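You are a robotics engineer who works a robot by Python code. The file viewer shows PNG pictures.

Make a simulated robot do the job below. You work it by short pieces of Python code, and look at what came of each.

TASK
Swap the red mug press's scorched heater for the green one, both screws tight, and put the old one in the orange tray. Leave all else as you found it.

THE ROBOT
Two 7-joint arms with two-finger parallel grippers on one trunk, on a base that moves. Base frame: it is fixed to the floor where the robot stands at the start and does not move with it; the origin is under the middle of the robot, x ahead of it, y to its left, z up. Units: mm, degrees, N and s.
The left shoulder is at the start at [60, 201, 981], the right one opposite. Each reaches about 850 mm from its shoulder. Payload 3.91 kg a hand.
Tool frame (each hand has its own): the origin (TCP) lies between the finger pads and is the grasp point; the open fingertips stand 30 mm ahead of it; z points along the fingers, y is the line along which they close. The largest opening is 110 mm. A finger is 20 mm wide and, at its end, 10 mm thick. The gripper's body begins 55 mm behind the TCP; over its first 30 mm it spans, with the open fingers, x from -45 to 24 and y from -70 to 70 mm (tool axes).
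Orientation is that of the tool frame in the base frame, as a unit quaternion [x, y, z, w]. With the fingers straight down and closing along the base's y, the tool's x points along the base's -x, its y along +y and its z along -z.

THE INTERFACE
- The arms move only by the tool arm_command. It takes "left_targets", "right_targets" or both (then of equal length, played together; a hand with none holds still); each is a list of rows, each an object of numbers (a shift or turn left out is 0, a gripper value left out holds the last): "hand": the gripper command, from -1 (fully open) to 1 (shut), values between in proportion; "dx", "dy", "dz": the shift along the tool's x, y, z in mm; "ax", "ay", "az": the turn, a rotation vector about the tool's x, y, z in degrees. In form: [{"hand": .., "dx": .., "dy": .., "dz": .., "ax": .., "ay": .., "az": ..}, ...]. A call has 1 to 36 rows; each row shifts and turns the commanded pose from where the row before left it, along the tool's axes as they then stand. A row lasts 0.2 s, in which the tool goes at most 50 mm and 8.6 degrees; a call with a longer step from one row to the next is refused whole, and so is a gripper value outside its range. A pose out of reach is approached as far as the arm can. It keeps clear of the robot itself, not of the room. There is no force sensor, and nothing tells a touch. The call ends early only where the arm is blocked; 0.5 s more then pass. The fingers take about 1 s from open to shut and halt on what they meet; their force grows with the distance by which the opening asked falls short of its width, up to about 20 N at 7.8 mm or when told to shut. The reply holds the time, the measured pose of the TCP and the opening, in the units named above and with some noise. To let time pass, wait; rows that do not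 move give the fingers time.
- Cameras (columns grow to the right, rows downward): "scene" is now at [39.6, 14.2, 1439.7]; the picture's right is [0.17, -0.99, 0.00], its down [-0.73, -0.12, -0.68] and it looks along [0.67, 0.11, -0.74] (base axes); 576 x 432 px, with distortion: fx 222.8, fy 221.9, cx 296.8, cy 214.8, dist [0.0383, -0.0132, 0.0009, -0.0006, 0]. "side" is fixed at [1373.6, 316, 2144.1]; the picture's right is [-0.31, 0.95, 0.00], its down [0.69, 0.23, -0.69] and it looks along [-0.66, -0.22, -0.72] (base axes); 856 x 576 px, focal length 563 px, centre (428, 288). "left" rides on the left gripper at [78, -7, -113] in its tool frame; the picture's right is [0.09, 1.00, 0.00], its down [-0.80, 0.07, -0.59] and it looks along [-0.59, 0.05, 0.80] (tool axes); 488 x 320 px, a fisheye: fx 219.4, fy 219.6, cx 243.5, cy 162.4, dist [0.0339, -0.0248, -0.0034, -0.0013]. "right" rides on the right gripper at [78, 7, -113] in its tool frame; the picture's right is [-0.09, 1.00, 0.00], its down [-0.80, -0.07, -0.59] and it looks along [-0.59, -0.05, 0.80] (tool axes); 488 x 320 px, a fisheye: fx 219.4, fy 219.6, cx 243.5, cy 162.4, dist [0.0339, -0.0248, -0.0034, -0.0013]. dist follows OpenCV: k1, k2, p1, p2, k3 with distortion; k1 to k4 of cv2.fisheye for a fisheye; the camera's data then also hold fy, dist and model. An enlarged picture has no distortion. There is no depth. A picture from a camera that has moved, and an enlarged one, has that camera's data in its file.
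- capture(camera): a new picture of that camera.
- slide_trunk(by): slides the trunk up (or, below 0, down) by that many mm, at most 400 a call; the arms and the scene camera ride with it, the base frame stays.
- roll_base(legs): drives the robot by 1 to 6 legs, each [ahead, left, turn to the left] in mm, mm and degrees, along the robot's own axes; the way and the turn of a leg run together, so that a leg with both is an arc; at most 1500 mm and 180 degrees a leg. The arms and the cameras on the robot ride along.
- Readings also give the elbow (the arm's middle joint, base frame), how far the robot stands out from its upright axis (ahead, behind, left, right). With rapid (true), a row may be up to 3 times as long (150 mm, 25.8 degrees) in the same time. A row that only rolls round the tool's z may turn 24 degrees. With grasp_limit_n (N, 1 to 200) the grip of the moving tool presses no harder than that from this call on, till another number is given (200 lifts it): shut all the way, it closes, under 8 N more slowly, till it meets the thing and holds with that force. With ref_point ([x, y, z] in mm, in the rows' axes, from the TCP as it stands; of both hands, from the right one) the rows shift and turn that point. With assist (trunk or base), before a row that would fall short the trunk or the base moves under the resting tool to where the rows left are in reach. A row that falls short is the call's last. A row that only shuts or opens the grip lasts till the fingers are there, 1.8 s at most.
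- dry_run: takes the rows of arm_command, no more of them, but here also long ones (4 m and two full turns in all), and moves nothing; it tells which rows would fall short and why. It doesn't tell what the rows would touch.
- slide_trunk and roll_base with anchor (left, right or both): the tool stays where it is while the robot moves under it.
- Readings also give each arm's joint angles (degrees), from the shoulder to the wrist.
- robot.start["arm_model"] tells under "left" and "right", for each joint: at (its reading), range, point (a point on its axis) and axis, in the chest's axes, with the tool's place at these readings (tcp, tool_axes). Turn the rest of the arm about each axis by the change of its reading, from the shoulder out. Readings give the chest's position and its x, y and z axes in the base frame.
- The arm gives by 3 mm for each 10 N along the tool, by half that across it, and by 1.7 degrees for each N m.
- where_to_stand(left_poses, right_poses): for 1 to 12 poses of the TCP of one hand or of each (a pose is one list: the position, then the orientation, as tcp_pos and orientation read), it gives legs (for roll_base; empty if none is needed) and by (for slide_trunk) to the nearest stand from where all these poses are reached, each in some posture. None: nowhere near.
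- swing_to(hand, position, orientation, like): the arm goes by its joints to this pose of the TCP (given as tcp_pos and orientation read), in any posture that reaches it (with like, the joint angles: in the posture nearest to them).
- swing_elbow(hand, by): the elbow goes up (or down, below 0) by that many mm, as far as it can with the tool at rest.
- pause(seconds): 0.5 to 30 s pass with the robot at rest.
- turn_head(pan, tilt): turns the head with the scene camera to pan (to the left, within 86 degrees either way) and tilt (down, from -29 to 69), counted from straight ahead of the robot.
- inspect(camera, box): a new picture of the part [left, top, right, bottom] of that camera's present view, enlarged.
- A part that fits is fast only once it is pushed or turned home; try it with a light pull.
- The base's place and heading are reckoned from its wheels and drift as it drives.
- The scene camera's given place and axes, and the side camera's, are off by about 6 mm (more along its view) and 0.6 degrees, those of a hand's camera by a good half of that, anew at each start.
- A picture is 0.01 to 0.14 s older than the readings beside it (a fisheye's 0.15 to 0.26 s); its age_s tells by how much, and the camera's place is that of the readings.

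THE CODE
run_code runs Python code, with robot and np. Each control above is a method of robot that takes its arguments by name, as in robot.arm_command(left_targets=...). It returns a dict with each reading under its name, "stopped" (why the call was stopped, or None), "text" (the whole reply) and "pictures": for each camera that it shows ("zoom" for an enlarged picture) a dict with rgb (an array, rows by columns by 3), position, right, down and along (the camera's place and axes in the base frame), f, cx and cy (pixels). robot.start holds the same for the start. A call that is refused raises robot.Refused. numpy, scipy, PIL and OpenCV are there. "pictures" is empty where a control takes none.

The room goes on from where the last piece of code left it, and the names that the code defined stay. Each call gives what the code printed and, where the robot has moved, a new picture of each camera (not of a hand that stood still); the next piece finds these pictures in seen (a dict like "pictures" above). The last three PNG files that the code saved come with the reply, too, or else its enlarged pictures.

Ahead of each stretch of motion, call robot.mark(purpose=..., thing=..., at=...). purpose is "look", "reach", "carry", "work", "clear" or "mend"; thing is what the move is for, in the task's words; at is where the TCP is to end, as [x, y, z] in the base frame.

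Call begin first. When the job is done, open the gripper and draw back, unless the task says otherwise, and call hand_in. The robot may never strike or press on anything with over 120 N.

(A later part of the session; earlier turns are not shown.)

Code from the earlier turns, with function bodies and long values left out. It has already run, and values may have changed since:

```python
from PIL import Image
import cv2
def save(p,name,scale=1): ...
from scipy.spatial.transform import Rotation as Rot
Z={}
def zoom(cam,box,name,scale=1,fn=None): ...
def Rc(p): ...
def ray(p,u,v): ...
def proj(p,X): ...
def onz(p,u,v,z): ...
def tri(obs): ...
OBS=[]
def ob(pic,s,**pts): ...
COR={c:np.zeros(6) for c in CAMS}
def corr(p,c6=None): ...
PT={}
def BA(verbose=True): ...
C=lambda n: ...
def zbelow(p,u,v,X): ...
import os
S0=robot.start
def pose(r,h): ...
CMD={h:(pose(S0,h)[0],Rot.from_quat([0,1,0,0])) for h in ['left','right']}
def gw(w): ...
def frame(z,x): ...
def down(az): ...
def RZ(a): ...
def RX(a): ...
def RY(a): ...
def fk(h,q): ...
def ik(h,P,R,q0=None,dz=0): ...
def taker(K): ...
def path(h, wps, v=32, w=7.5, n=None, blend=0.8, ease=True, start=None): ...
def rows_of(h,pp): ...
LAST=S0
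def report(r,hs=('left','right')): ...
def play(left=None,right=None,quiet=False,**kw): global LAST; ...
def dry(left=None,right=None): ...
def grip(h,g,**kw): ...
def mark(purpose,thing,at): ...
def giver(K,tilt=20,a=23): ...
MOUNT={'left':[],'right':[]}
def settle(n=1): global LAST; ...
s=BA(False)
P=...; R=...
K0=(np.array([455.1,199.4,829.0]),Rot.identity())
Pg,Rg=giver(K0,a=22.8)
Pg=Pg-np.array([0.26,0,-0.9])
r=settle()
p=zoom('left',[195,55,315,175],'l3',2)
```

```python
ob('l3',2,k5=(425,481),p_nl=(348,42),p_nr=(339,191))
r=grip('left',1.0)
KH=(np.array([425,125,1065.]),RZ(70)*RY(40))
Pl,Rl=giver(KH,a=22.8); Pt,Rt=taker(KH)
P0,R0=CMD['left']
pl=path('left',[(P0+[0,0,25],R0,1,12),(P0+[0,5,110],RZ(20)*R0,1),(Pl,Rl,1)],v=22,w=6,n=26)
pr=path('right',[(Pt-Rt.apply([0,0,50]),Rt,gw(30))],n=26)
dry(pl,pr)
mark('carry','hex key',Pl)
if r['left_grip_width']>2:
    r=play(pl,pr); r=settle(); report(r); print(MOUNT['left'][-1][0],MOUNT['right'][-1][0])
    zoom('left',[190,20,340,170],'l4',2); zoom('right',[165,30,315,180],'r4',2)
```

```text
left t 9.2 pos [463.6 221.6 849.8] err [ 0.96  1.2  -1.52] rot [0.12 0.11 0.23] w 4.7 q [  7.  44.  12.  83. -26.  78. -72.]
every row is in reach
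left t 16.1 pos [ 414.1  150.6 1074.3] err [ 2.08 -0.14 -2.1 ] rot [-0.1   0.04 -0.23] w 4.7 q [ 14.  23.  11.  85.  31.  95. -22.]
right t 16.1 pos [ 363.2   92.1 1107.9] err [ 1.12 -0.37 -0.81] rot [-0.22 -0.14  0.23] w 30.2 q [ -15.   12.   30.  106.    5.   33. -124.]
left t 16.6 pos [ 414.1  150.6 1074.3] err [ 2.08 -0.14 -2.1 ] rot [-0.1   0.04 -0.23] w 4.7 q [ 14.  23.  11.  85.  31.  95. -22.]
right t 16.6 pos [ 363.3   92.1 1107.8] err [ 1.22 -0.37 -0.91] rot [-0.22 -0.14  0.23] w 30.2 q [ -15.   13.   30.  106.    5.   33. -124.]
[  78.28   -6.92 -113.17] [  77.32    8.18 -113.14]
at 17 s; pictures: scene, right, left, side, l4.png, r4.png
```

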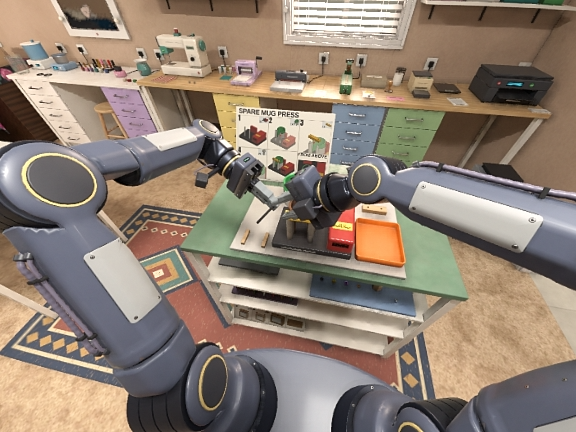

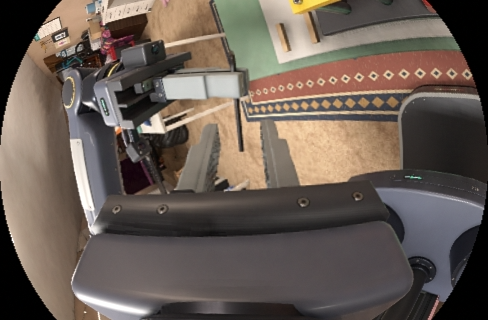

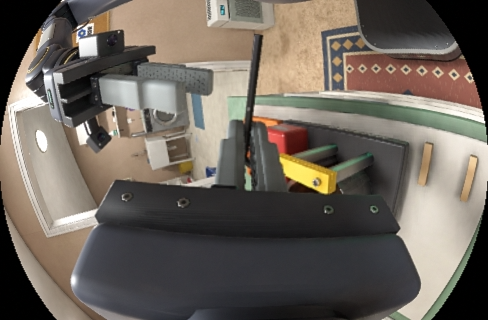

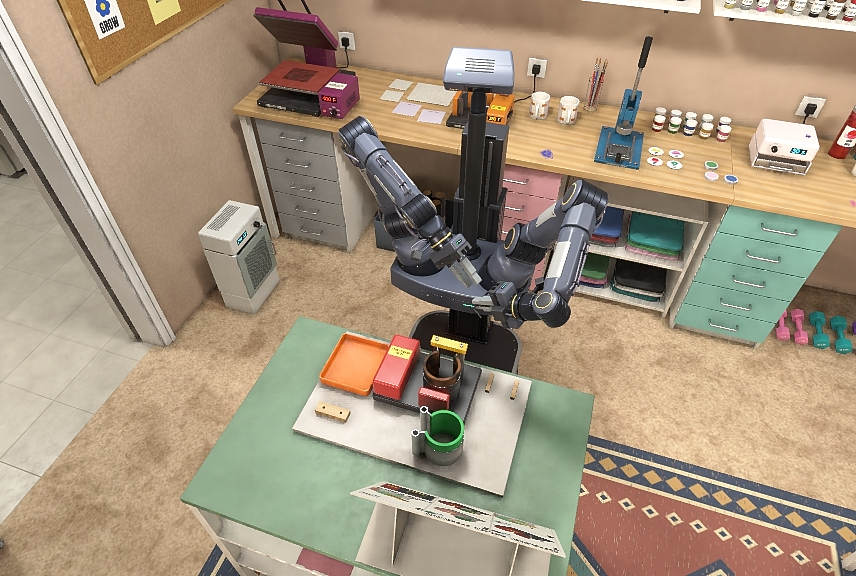

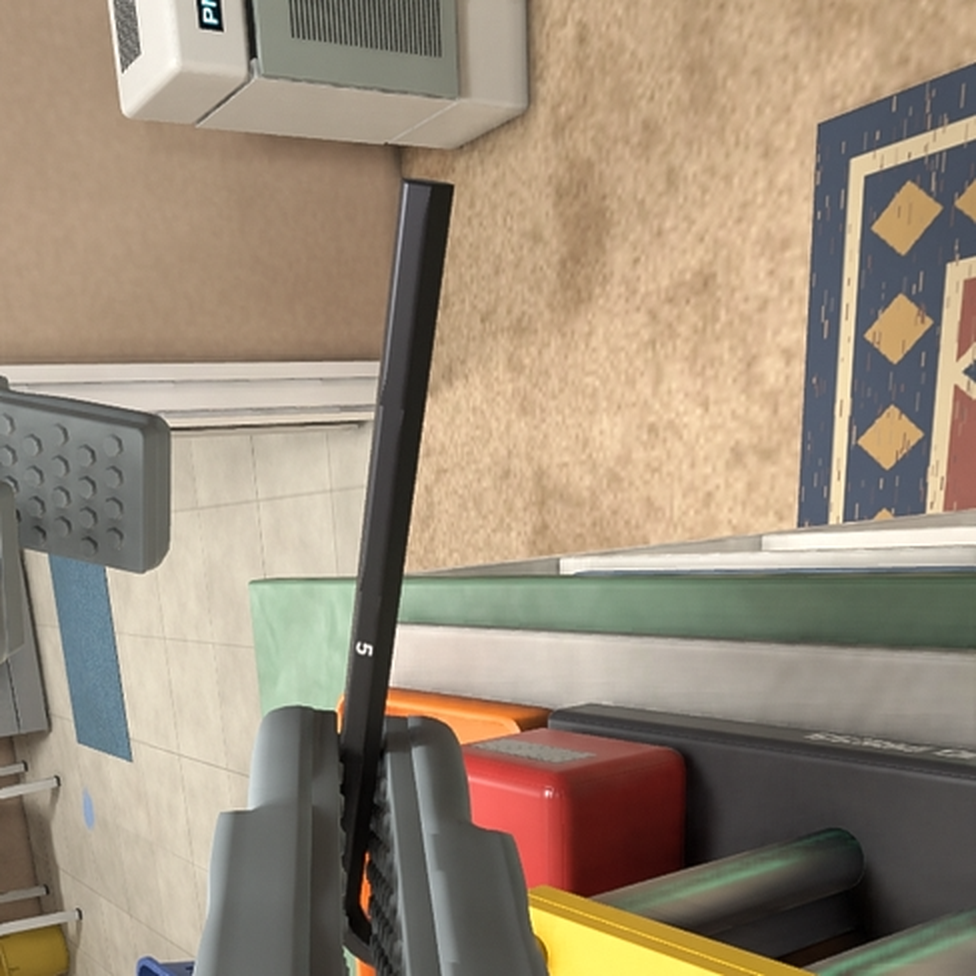

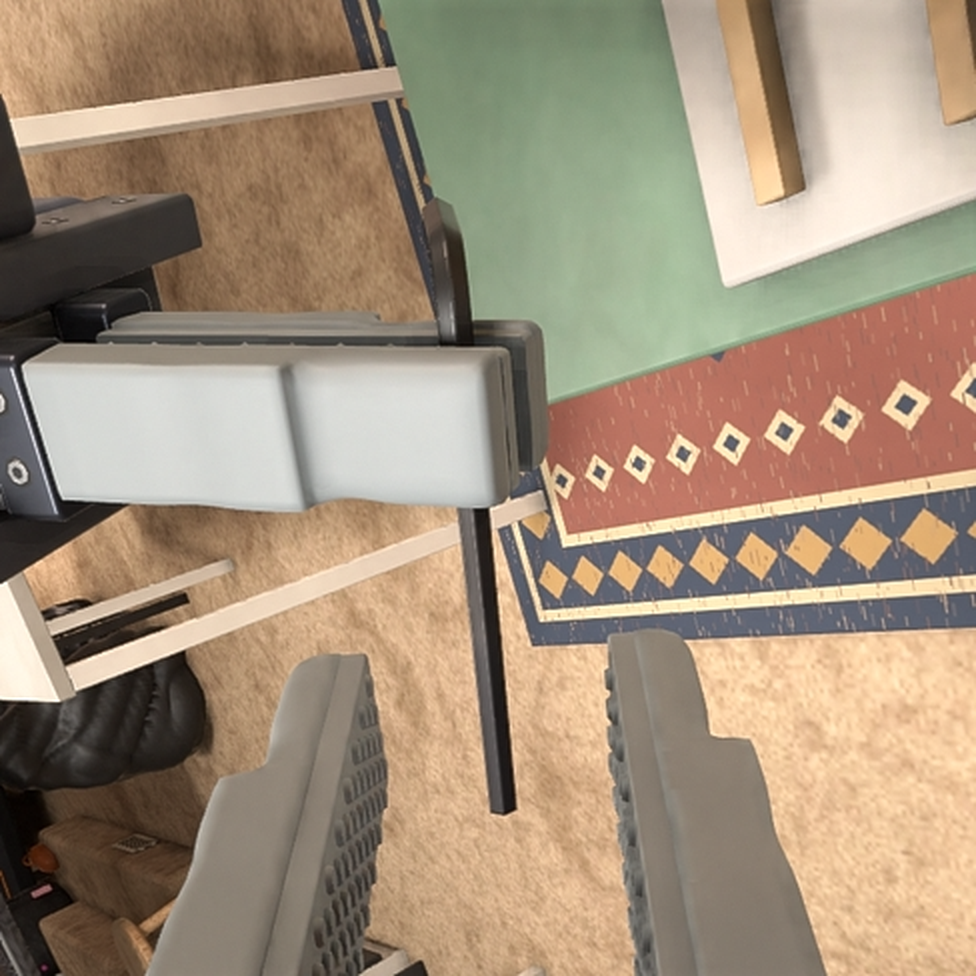

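```python
def key_lines(K,Rb=8,L=92.6,Sx=32.3):
    ls=[]
    for a in np.radians(np.arange(6)*60):
        e=2.887*np.cos(a);z=2.887*np.sin(a)
        pts=[(-e,L,z)]+[(Rb-(Rb+e)*np.cos(t),Rb-(Rb+e)*np.sin(t),z) for t in np.linspace(0,np.pi/2,7)]+[(Sx,-e,z)]
        ls.append(K[0]+K[1].apply(np.array(pts)))
    ls.append(np.array([l[-1] for l in ls]+[ls[0][-1]])); ls.append(np.array([l[0] for l in ls[:6]]+[ls[0][0]]))
    return ls
def circ(c,r,R=Rot.identity(),n=48):
    t=np.linspace(0,2*np.pi,n+1); return np.array(c)+R.apply(np.c_[r*np.cos(t),r*np.sin(t),0*t])
def overlay(p,lines,scale=2,col=(0,255,255),fn=None,gamma=1):
    if isinstance(p,str): p=C(p)
    im=(255*(p['rgb']/255.)**gamma).astype(np.uint8)
    im=cv2.resize(im,None,fx=scale,fy=scale,interpolation=cv2.INTER_CUBIC)
    for l in lines:
        q=np.atleast_2d(proj(p,l))*scale-0.5
        if len(q)==1: cv2.drawMarker(im,tuple(int(x) for x in q[0].round()),(255,0,0),cv2.MARKER_CROSS,9,1)
        else: cv2.polylines(im,[(q*16).round().astype(np.int32)],False,col,1,cv2.LINE_AA,4)
    if fn: Image.fromarray(im).save(fn)
    return im
def zoomat(cam,X,size,name):
    # size: mm across
    p0=robot.capture(camera=cam)['pictures'][cam]; p0['cam']=cam; q=corr(p0); uv=proj(q,X); d=np.linalg.norm(X-q['position'])
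    hw=max(6,int(round(size/2/d*p0['f']))); H,W=p0['rgb'].shape[:2]
    ar={'scene':0.755,'side':0.673}.get(cam,1); u,v=int(round(uv[0])),int(round(uv[1]))
    hx=int(round(hw/ar))
    p=robot.inspect(camera=cam,box=[max(0,u-hx),max(0,v-hw),min(W,u+hx),min(H,v+hw)])['pictures']['zoom']; p['cam']=cam; Z[name]=p; return p
def tile(ims,fn,h=None):
    h=h or max(i.shape[0] for i in ims)
    Image.fromarray(np.hstack([cv2.copyMakeBorder(i,0,h-i.shape[0],0,0,cv2.BORDER_CONSTANT) for i in ims])).save(fn)
Pm,Rm=pose(LAST,'left')
def key_from_left(Pm,Rm):
    Pk,Rk=giver((np.zeros(3),Rot.identity()),a=22.8); R=Rm*Rk.inv(); return Pm-R.apply(Pk),R
Ke=key_from_left(Pm,Rm); print(Ke[0])
zoomat('scene',Ke[0]+Ke[1].apply([10,40,0]),110,'s4'); zoomat('side',Ke[0]+Ke[1].apply([10,40,0]),110,'d4')
overlay('s4',key_lines(Ke),1.6,fn='a.png',gamma=0.7); overlay('d4',key_lines(Ke),1.2,fn='b.png',gamma=0.7)
tile([overlay('r4',key_lines(Ke),1.6,gamma=0.7),overlay('l4',key_lines(Ke),1.6,gamma=0.7)],'c.png')
```

```text
[ 426.97  124.79 1062.94]
at 17 s; pictures: a.png, b.png, c.png
```

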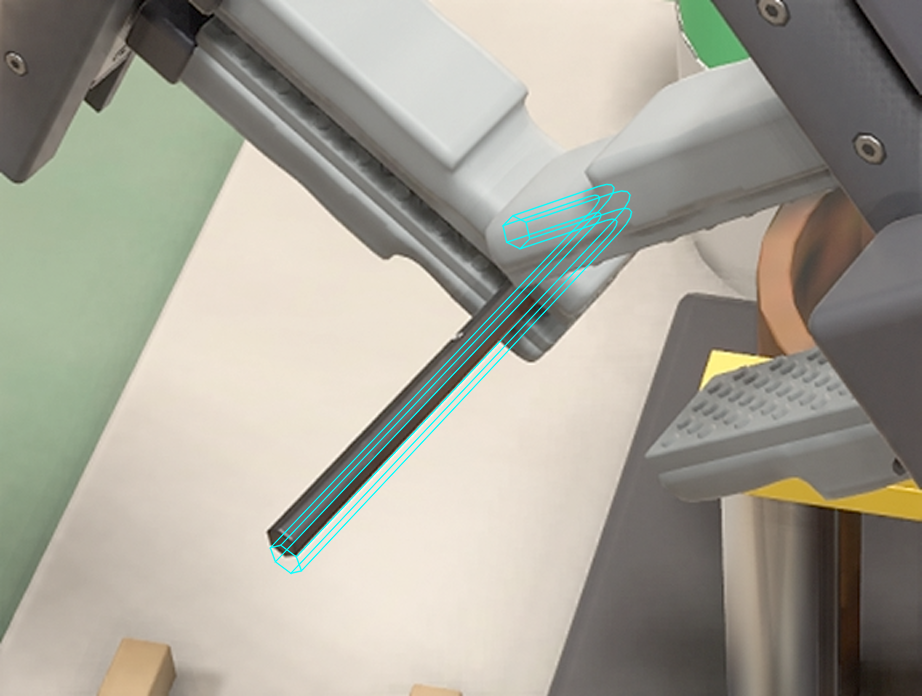

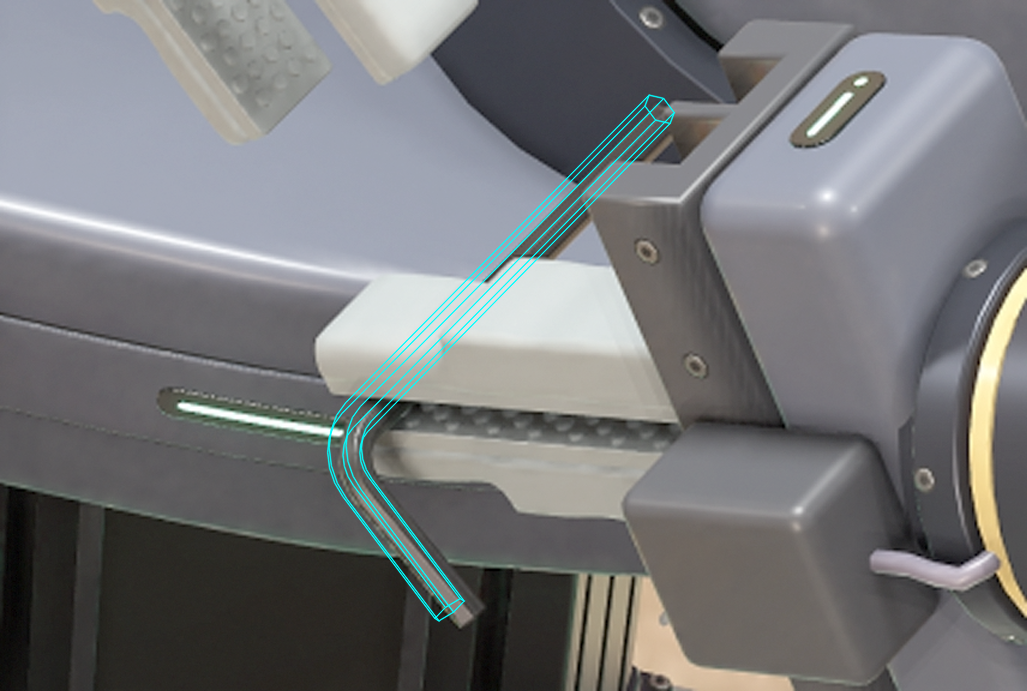

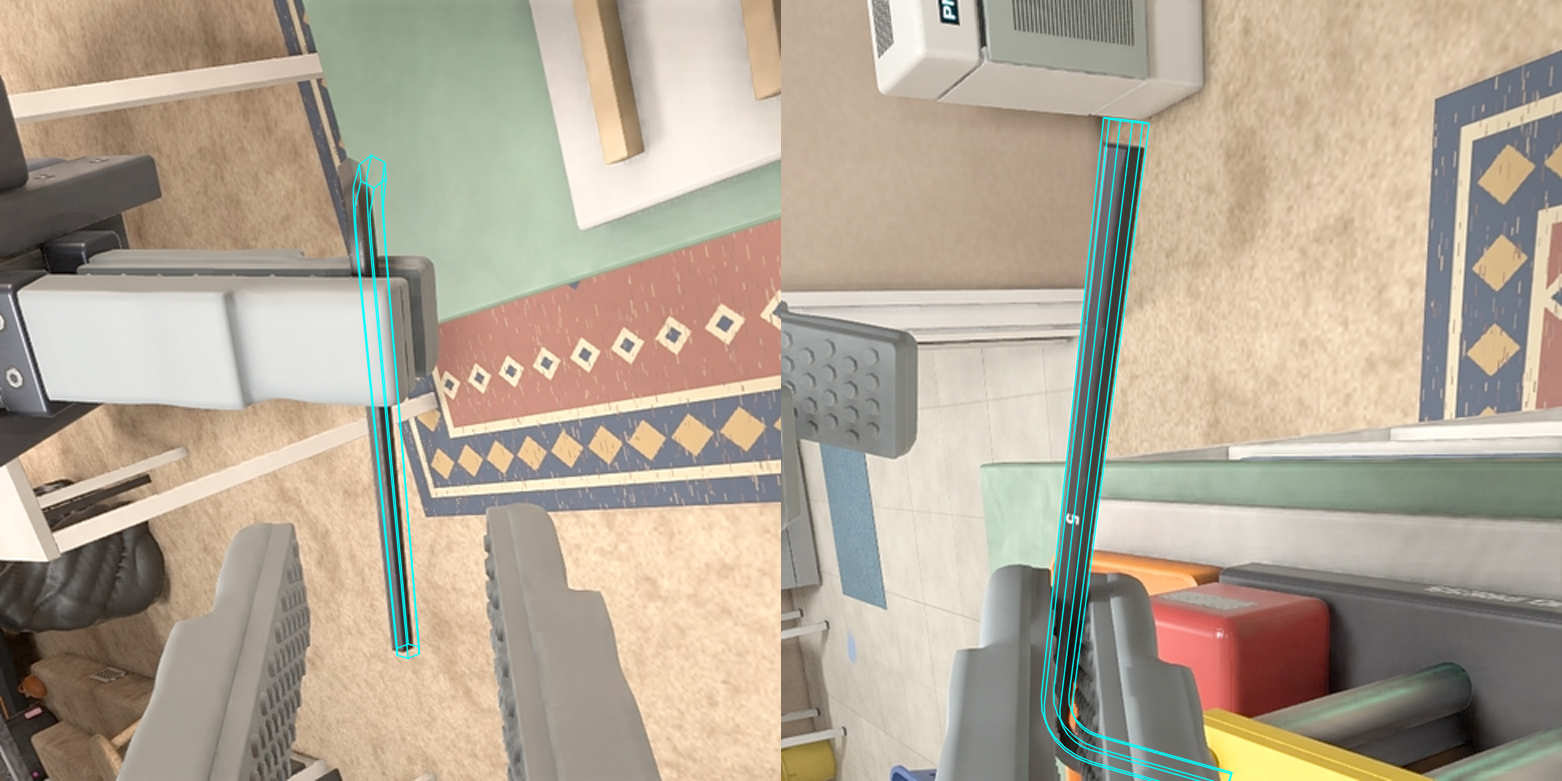

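```python
Ke2=(Ke[0]+Ke[1].apply([0.5,-1.8,2.1]),Ke[1]*RY(-2.5))
Pt,Rt=taker(Ke2); Pt=Pt-np.array([1.2,-0.4,-0.9])
mark('reach','hex key',Pt)
r=play(right=path('right',[(Pt-Rt.apply([0,0,18]),Rt,gw(20)),(Pt,Rt,gw(13))],v=14)); r=settle(); report(r)
zoom('left',[190,20,340,170],'l5'); zoom('right',[175,10,315,150],'r5')
tile([overlay('r5',key_lines(Ke2),1.6,gamma=0.7),overlay('l5',key_lines(Ke2),1.6,gamma=0.7)],'c.png')
os.remove('l5.png');os.remove('r5.png')
```

```text
right t 18.4 pos [ 379.8  129.9 1075.7] err [ 1.71  0.48 -0.41] rot [-0.21 -0.1  -0.11] w 17.9 q [ -19.   21.   28.  106.    1.   23. -121.]
left t 18.9 pos [ 413.8  150.4 1074.5] err [ 1.78 -0.34 -1.9 ] rot [-0.1   0.04 -0.23] w 4.7 q [ 14.  23.  11.  85.  31.  95. -22.]
right t 18.9 pos [ 379.1  129.8 1076.5] err [1.01 0.38 0.39] rot [-0.31 -0.03 -0.22] w 13.0 q [ -19.   20.   28.  106.    1.   23. -121.]
at 19 s; pictures: scene, right, side, c.png
```

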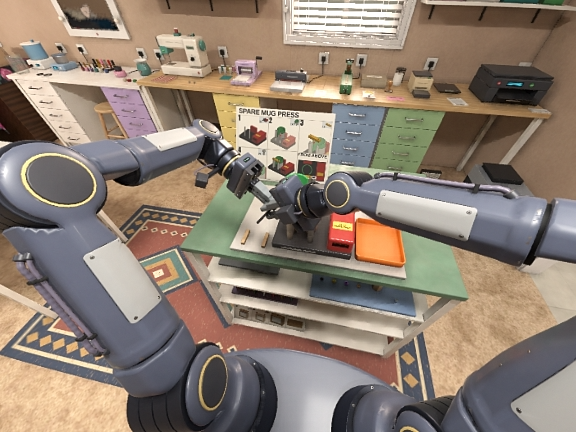

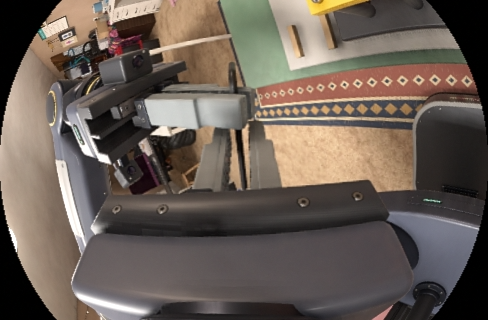

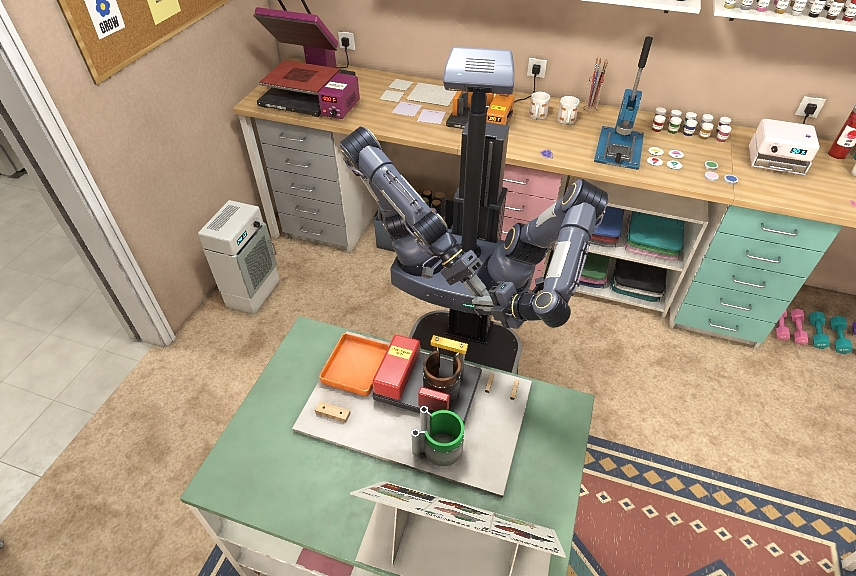

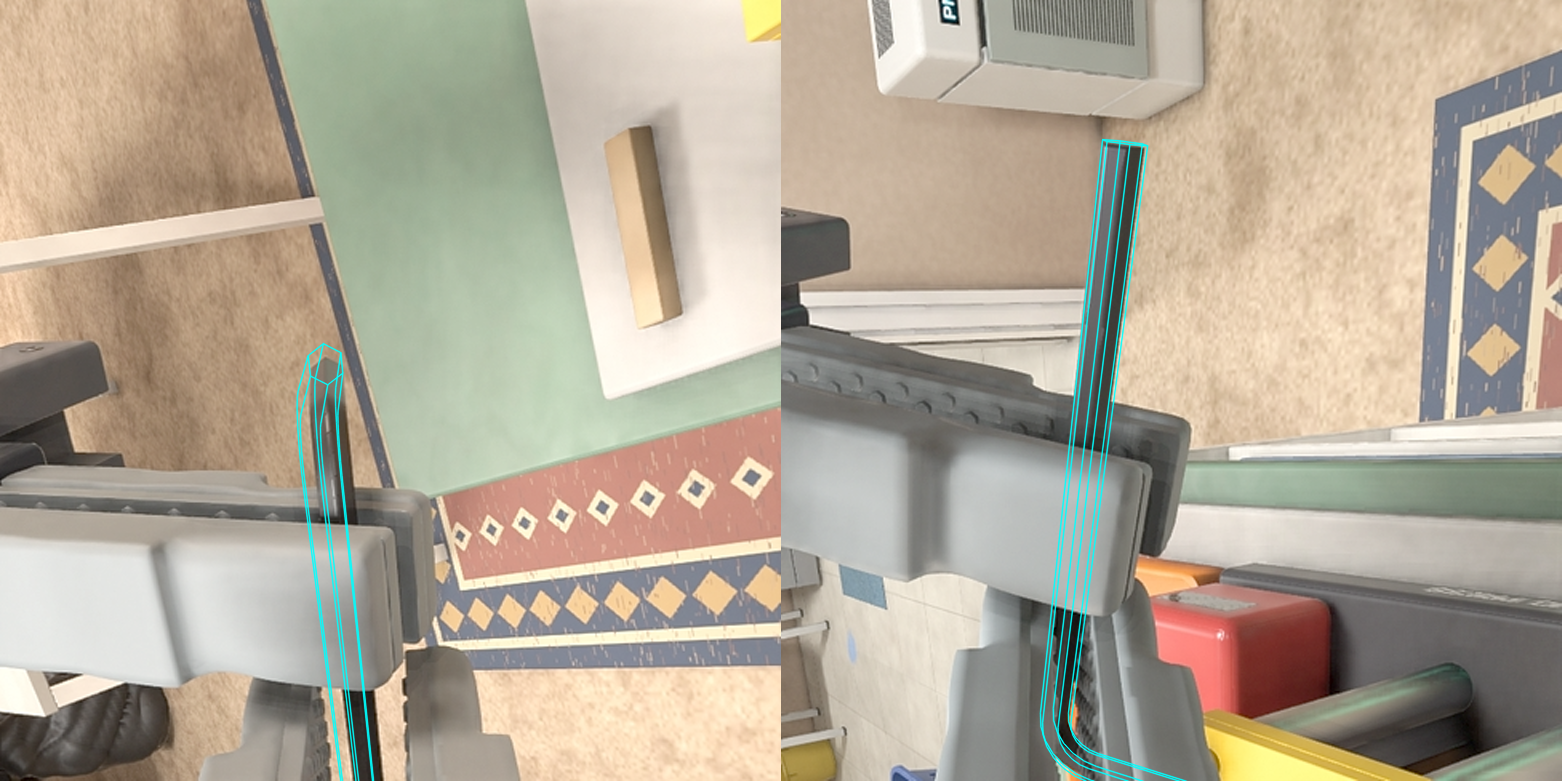

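```python
r=grip('right',1.0)
def rect(p,c,half=7,px=30,R=None):
    if isinstance(p,str): p=C(p)
    n=int(2*half*px); g=(np.arange(n)+0.5)/px-half
    # picture: right = +x, up = +y (seen from above)
    X,Y=np.meshgrid(g,-g); Pw=np.c_[X.ravel(),Y.ravel(),0*X.ravel()]
    if R is not None: Pw=R.apply(Pw)
    uv=proj(p,Pw+c).astype(np.float32)-0.5
    return cv2.remap(p['rgb'],uv[:,0].reshape(n,n),uv[:,1].reshape(n,n),cv2.INTER_CUBIC)
def hexov(im,ang,half=7,px=30,r=2.95,c=(0,0),rc=5):
    im=im.copy(); t=np.radians(ang+60*np.arange(7)); q=np.c_[(half+c[0]+r*np.cos(t))*px,(half-c[1]-r*np.sin(t))*px]-0.5
    cv2.polylines(im,[(q*16).astype(np.int32)],False,(255,0,0),1,cv2.LINE_AA,4)
    cv2.circle(im,(int(((half+c[0])*px-.5)*16),int(((half-c[1])*px-.5)*16)),int(rc*px*16),(0,0,255),1,cv2.LINE_AA,4); return im
tile([hexov(rect('lA',PT['A']),0),hexov(rect('lB',PT['B']),0),hexov(rect('r2',PT['A']),0)],'a.png')
```

```text
right t 19.5 pos [ 379.   129.8 1076.7] err [0.91 0.38 0.59] rot [-0.32 -0.13 -0.27] w 4.0 q [ -19.   20.   28.  106.    1.   23. -121.]
at 20 s; pictures: scene, right, side, a.png
```

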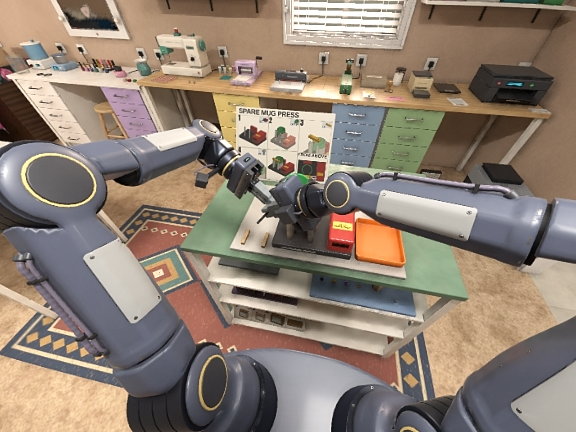

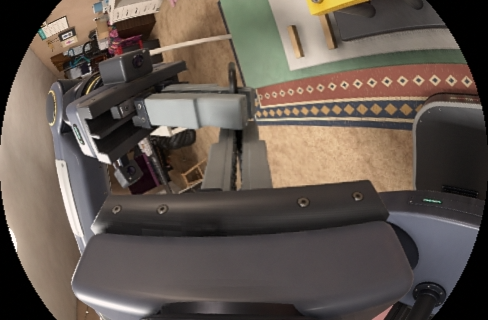

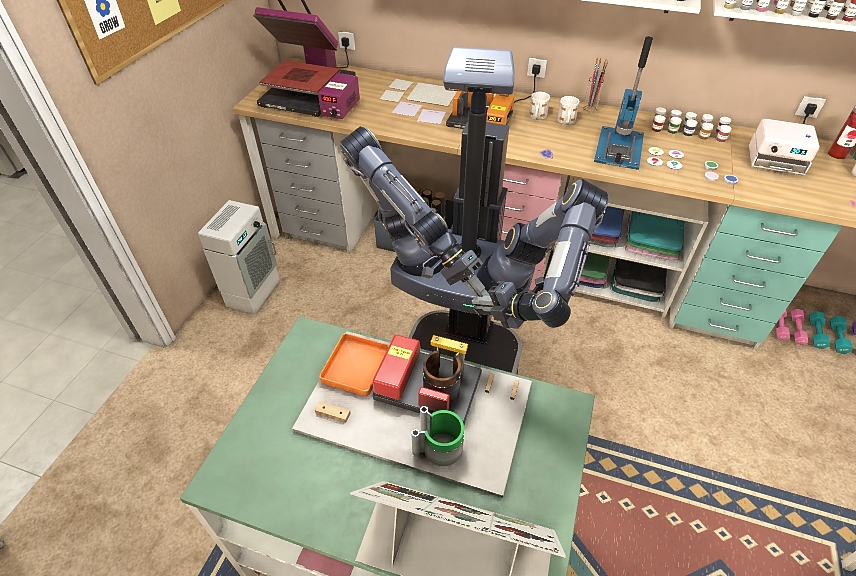

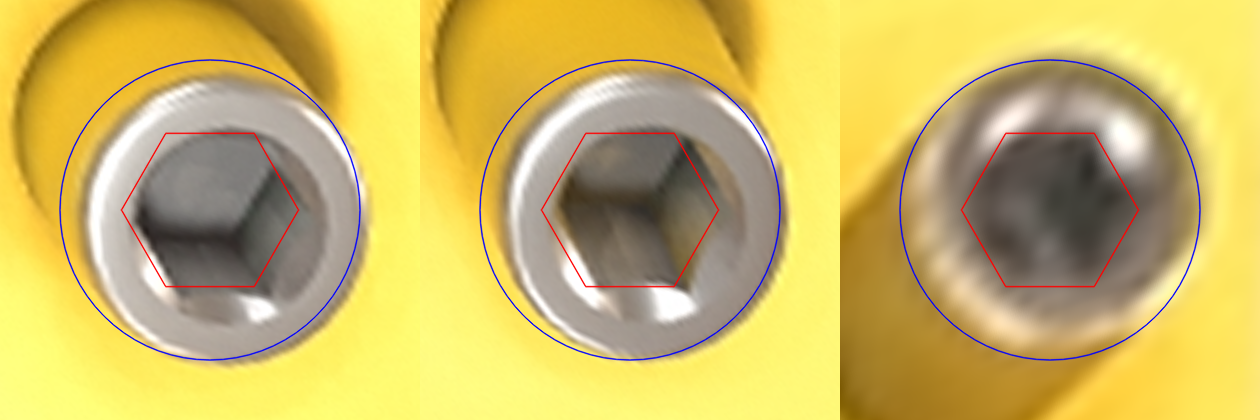

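```python
HO=dict(CMD)  # hand-over poses
TIP=np.array([48,0,50.3])
A=PT['A'].copy();B=PT['B'].copy()
mark('clear','hex key',[430,285,1010])
r=grip('left',gw(24))
P0,R0=CMD['left']
Rw=frame([50,-195,-45],[-1,0,0]); Pw=np.array([430,290,1012.])
pl=path('left',[(P0-R0.apply([0,0,45]),R0,gw(24),18),(Pw,Rw,gw(24))],v=22,w=6)
Ra=down(237); Pa=A+[0,0,40]-Ra.apply(TIP)
pr=[(CMD['right'][0],CMD['right'][1],1.)]*3+path('right',[(Pa,Ra,1)])
dry(pl,pr)
mark('carry','hex key to the left screw',Pa)
r=play(pl,pr); r=settle(); report(r)
Pm,Rm=pose(LAST,'right'); tip=Pm+Rm.apply(TIP)
def keyK(Pm,Rm,tip=None):
    tip=TIP if tip is None else tip
    R=Rm*KR; return Pm+Rm.apply(tip)-R.apply([32.3,0,0]),R
KR=frame([1,0,0],[0,-1,0]).inv()
def four(X,size,tag,lines,cams=('right','left','scene','side'),gamma=0.8,fn='v.png',sc=1.3):
    ims=[]
    for c in cams:
        zoomat(c,X,size,c+tag); im=overlay(c+tag,lines,sc*488/Z[c+tag]['rgb'].shape[0],gamma=gamma)
        H=int(round(sc*488)); x0=(im.shape[1]-H)//2; ims.append(cv2.resize(im[:,x0:x0+H],(H,H)))
    if len(ims)==4: Image.fromarray(np.vstack([np.hstack(ims[:2]),np.hstack(ims[2:])])).save(fn)
    else: tile(ims,fn)
four(A+[0,0,30],100,'6',key_lines(keyK(Pm,Rm))+[circ(A,5),circ(B,5)])
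```

```text
left t 20.3 pos [ 413.7  150.5 1074.7] err [ 1.68 -0.24 -1.7 ] rot [-0.1   0.04 -0.23] w 23.9 q [ 14.  23.  11.  85.  32.  95. -23.]
Traceback (most recent call last):
  File "code20", line 12, in <module>
    dry(pl,pr)
    ~~~^^^^^^^
  File "code11", line 50, in dry
    print(robot.dry_run(**{h+'_targets':rows_of(h,p) for h,p in (('left',left),('right',right)) if p})['text'])
          ~~~~~~~~~~~~~^^^^^^^^^^^^^^^^^^^^^^^^^^^^^^^^^^^^^^^^^^^^^^^^^^^^^^^^^^^^^^^^^^^^^^^^^^^^^^^
Refused: give rows for one hand, or as many for the one as for the other
at 20 s; pictures: scene, left, side
```

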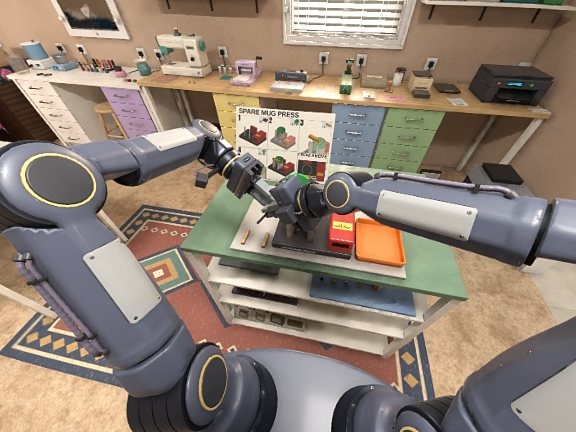

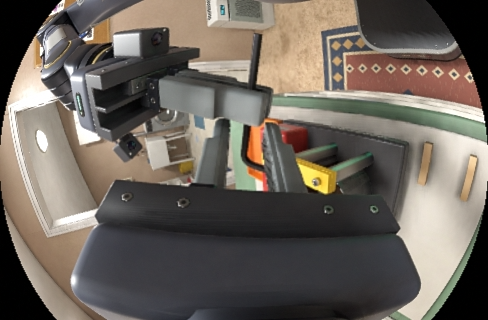

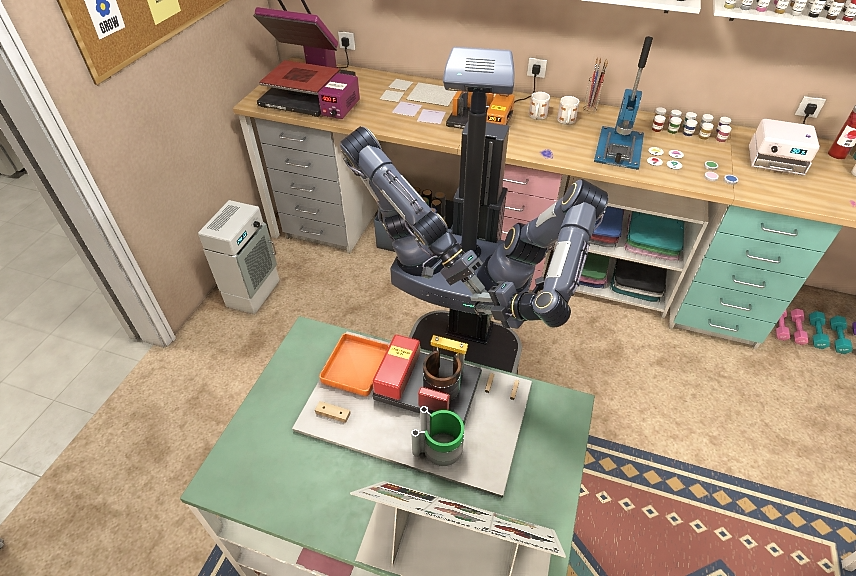

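```python
def dry(left=None,right=None):
    pl={h:list(p) for h,p in (('left',left),('right',right)) if p}; N=max(len(p) for p in pl.values())
    for h in pl:
        pl[h]+=[pl[h][-1]]*(N-len(pl[h]))
        if N>36: pl[h]=pl[h][::-1][::int(np.ceil(N/36))][::-1]
    t=robot.dry_run(**{h+'_targets':rows_of(h,p) for h,p in pl.items()})['text']; print(t); return 'every row is in reach' in t
KR=frame([1,0,0],[0,-1,0]).inv()
def keyK(Pm,Rm,tip=None):
    tip=TIP if tip is None else tip
    R=Rm*KR; return Pm+Rm.apply(tip)-R.apply([32.3,0,0]),R
def four(X,size,tag,lines,cams=('right','left','scene','side'),gamma=0.8,fn='v.png',sc=1.3):
    ims=[]
    for c in cams:
        zoomat(c,X,size,c+tag); im=overlay(c+tag,lines,sc*488/Z[c+tag]['rgb'].shape[0],gamma=gamma)
        H=int(round(sc*488)); x0=max(0,(im.shape[1]-H)//2); ims.append(cv2.resize(im[:,x0:x0+H],(H,H)))
    if len(ims)==4: Image.fromarray(np.vstack([np.hstack(ims[:2]),np.hstack(ims[2:])])).save(fn)
    else: tile(ims,fn)
Ra=down(297); Pa=A+[0,0,35]-Ra.apply(TIP)
pr=[(CMD['right'][0],CMD['right'][1],1.)]*3+path('right',[(Pa,Ra,1)],w=6)
if dry(pl,pr):
    mark('carry','hex key to the left screw',Pa)
    r=play(pl,pr); r=settle(); report(r)
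    Pm,Rm=pose(LAST,'right')
    four(A+[0,0,28],90,'6',key_lines(keyK(Pm,Rm))+[circ(A,5),circ(B,5)])
```

```text
every row is in reach
left t 23.9 pos [ 431.4  291.5 1010.4] err [ 1.4  1.5 -1.6] rot [ 0.01  0.05 -0.05] w 23.9 q [ 37.  23.   2.  95.  52.  90. -42.]
right t 23.9 pos [ 457.7  155.8 1051.4] err [-0.05 -1.35 -0.82] rot [ 0.04 -0.16  0.07] w 4.0 q [-46.  57.   1.  43. -14.  95. -70.]
left t 24.4 pos [ 431.4  291.6 1010.4] err [ 1.4  1.6 -1.6] rot [ 0.01  0.05 -0.05] w 23.9 q [ 37.  23.   2.  95.  52.  90. -42.]
right t 24.4 pos [ 457.6  156.3 1051.2] err [-0.15 -0.85 -1.02] rot [ 0.14 -0.22  0.23] w 4.0 q [-46.  57.   1.  43. -14.  95. -70.]
at 24 s; pictures: scene, right, left, side, v.png
```

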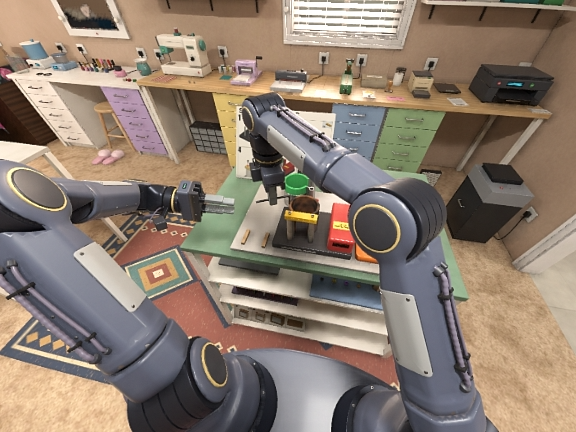

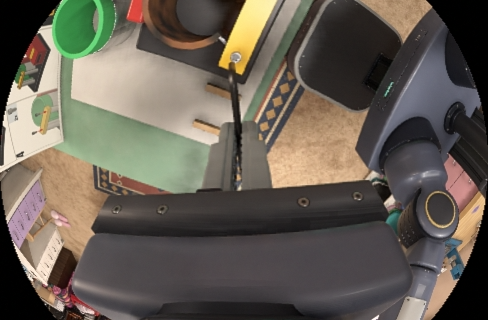

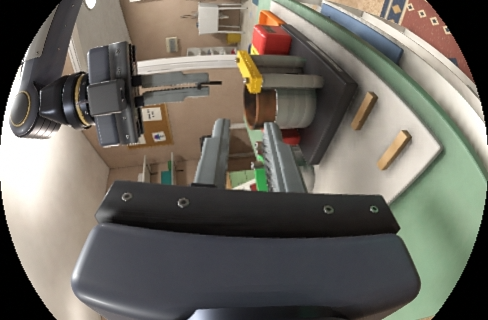

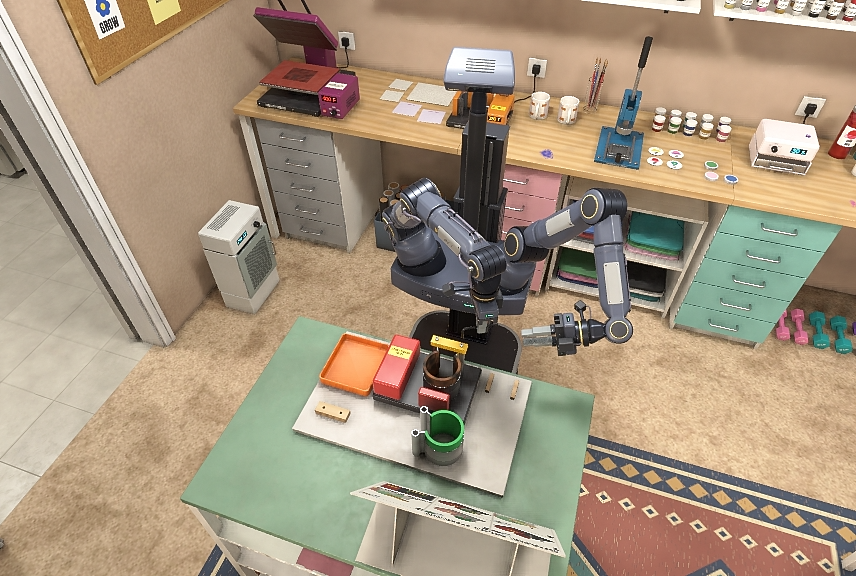

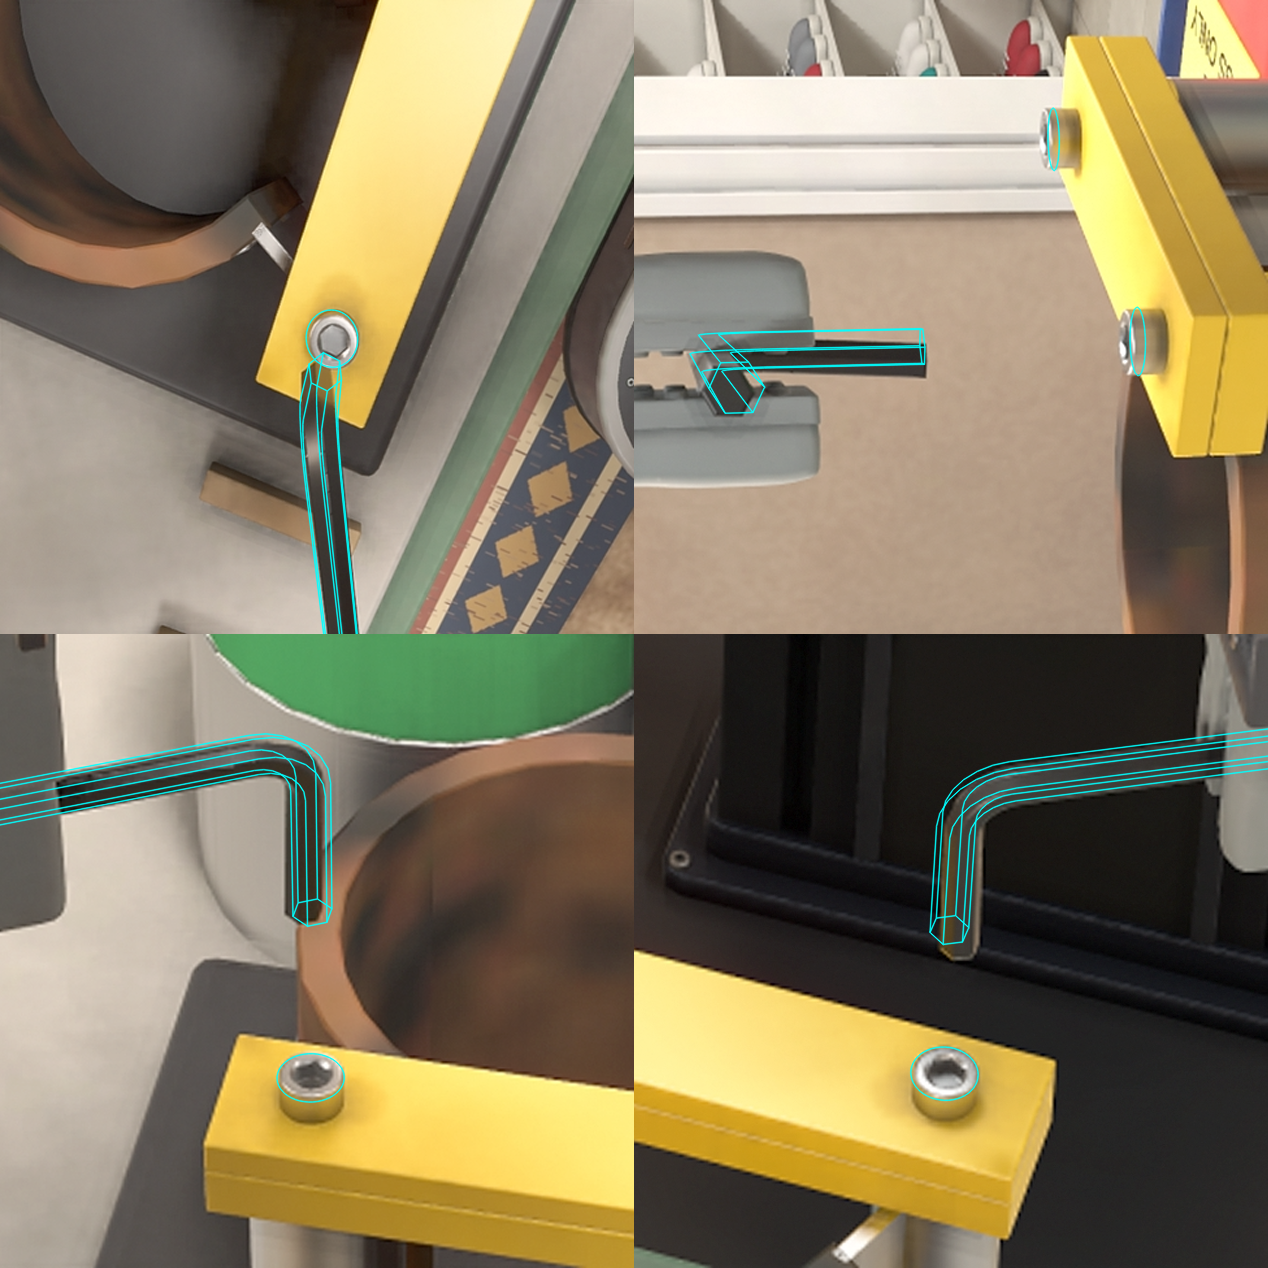

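```python
def edge_pts(p,a,b,n=8,rng=14,sign=0):
    # image segment a-b (picture px): sub-pixel strongest edge along the normal
    from scipy.ndimage import map_coordinates,gaussian_filter
    g=gaussian_filter(p['rgb'].astype(float),(0.8,0.8,0)); a=np.array(a);b=np.array(b);t=(b-a)/np.linalg.norm(b-a);nr=np.array([-t[1],t[0]]);out=[]
    s=np.arange(-rng,rng+.01,0.25)
    for u in np.linspace(0,1,n):
        c=a+(b-a)*u; q=c+s[:,None]*nr-0.5
        v=np.array([map_coordinates(g[...,k],[q[:,1],q[:,0]],order=1) for k in range(3)])
        d=np.linalg.norm(np.gradient(v,axis=1),axis=0) if sign==0 else sign*np.gradient(v.mean(0))
        d=np.convolve(d,np.ones(5)/5,'same'); out.append(c+s[np.argmax(d)]*nr)
    return np.array(out)
zoomat('right',A+[0,0,10],24,'rA'); zoomat('left',A+[0,0,36],80,'lK'); zoomat('scene',A+[0,0,33],66,'sK'); zoomat('side',A+[0,0,33],66,'dK')
save(Z['rA'],'a.png',2); save(Z['lK'],'b.png',2)
tile([overlay('sK',[],1.5,gamma=0.7),overlay('dK',[],1.133,gamma=0.55)],'c.png')
```

```text
at 24 s; pictures: a.png, b.png, c.png
```

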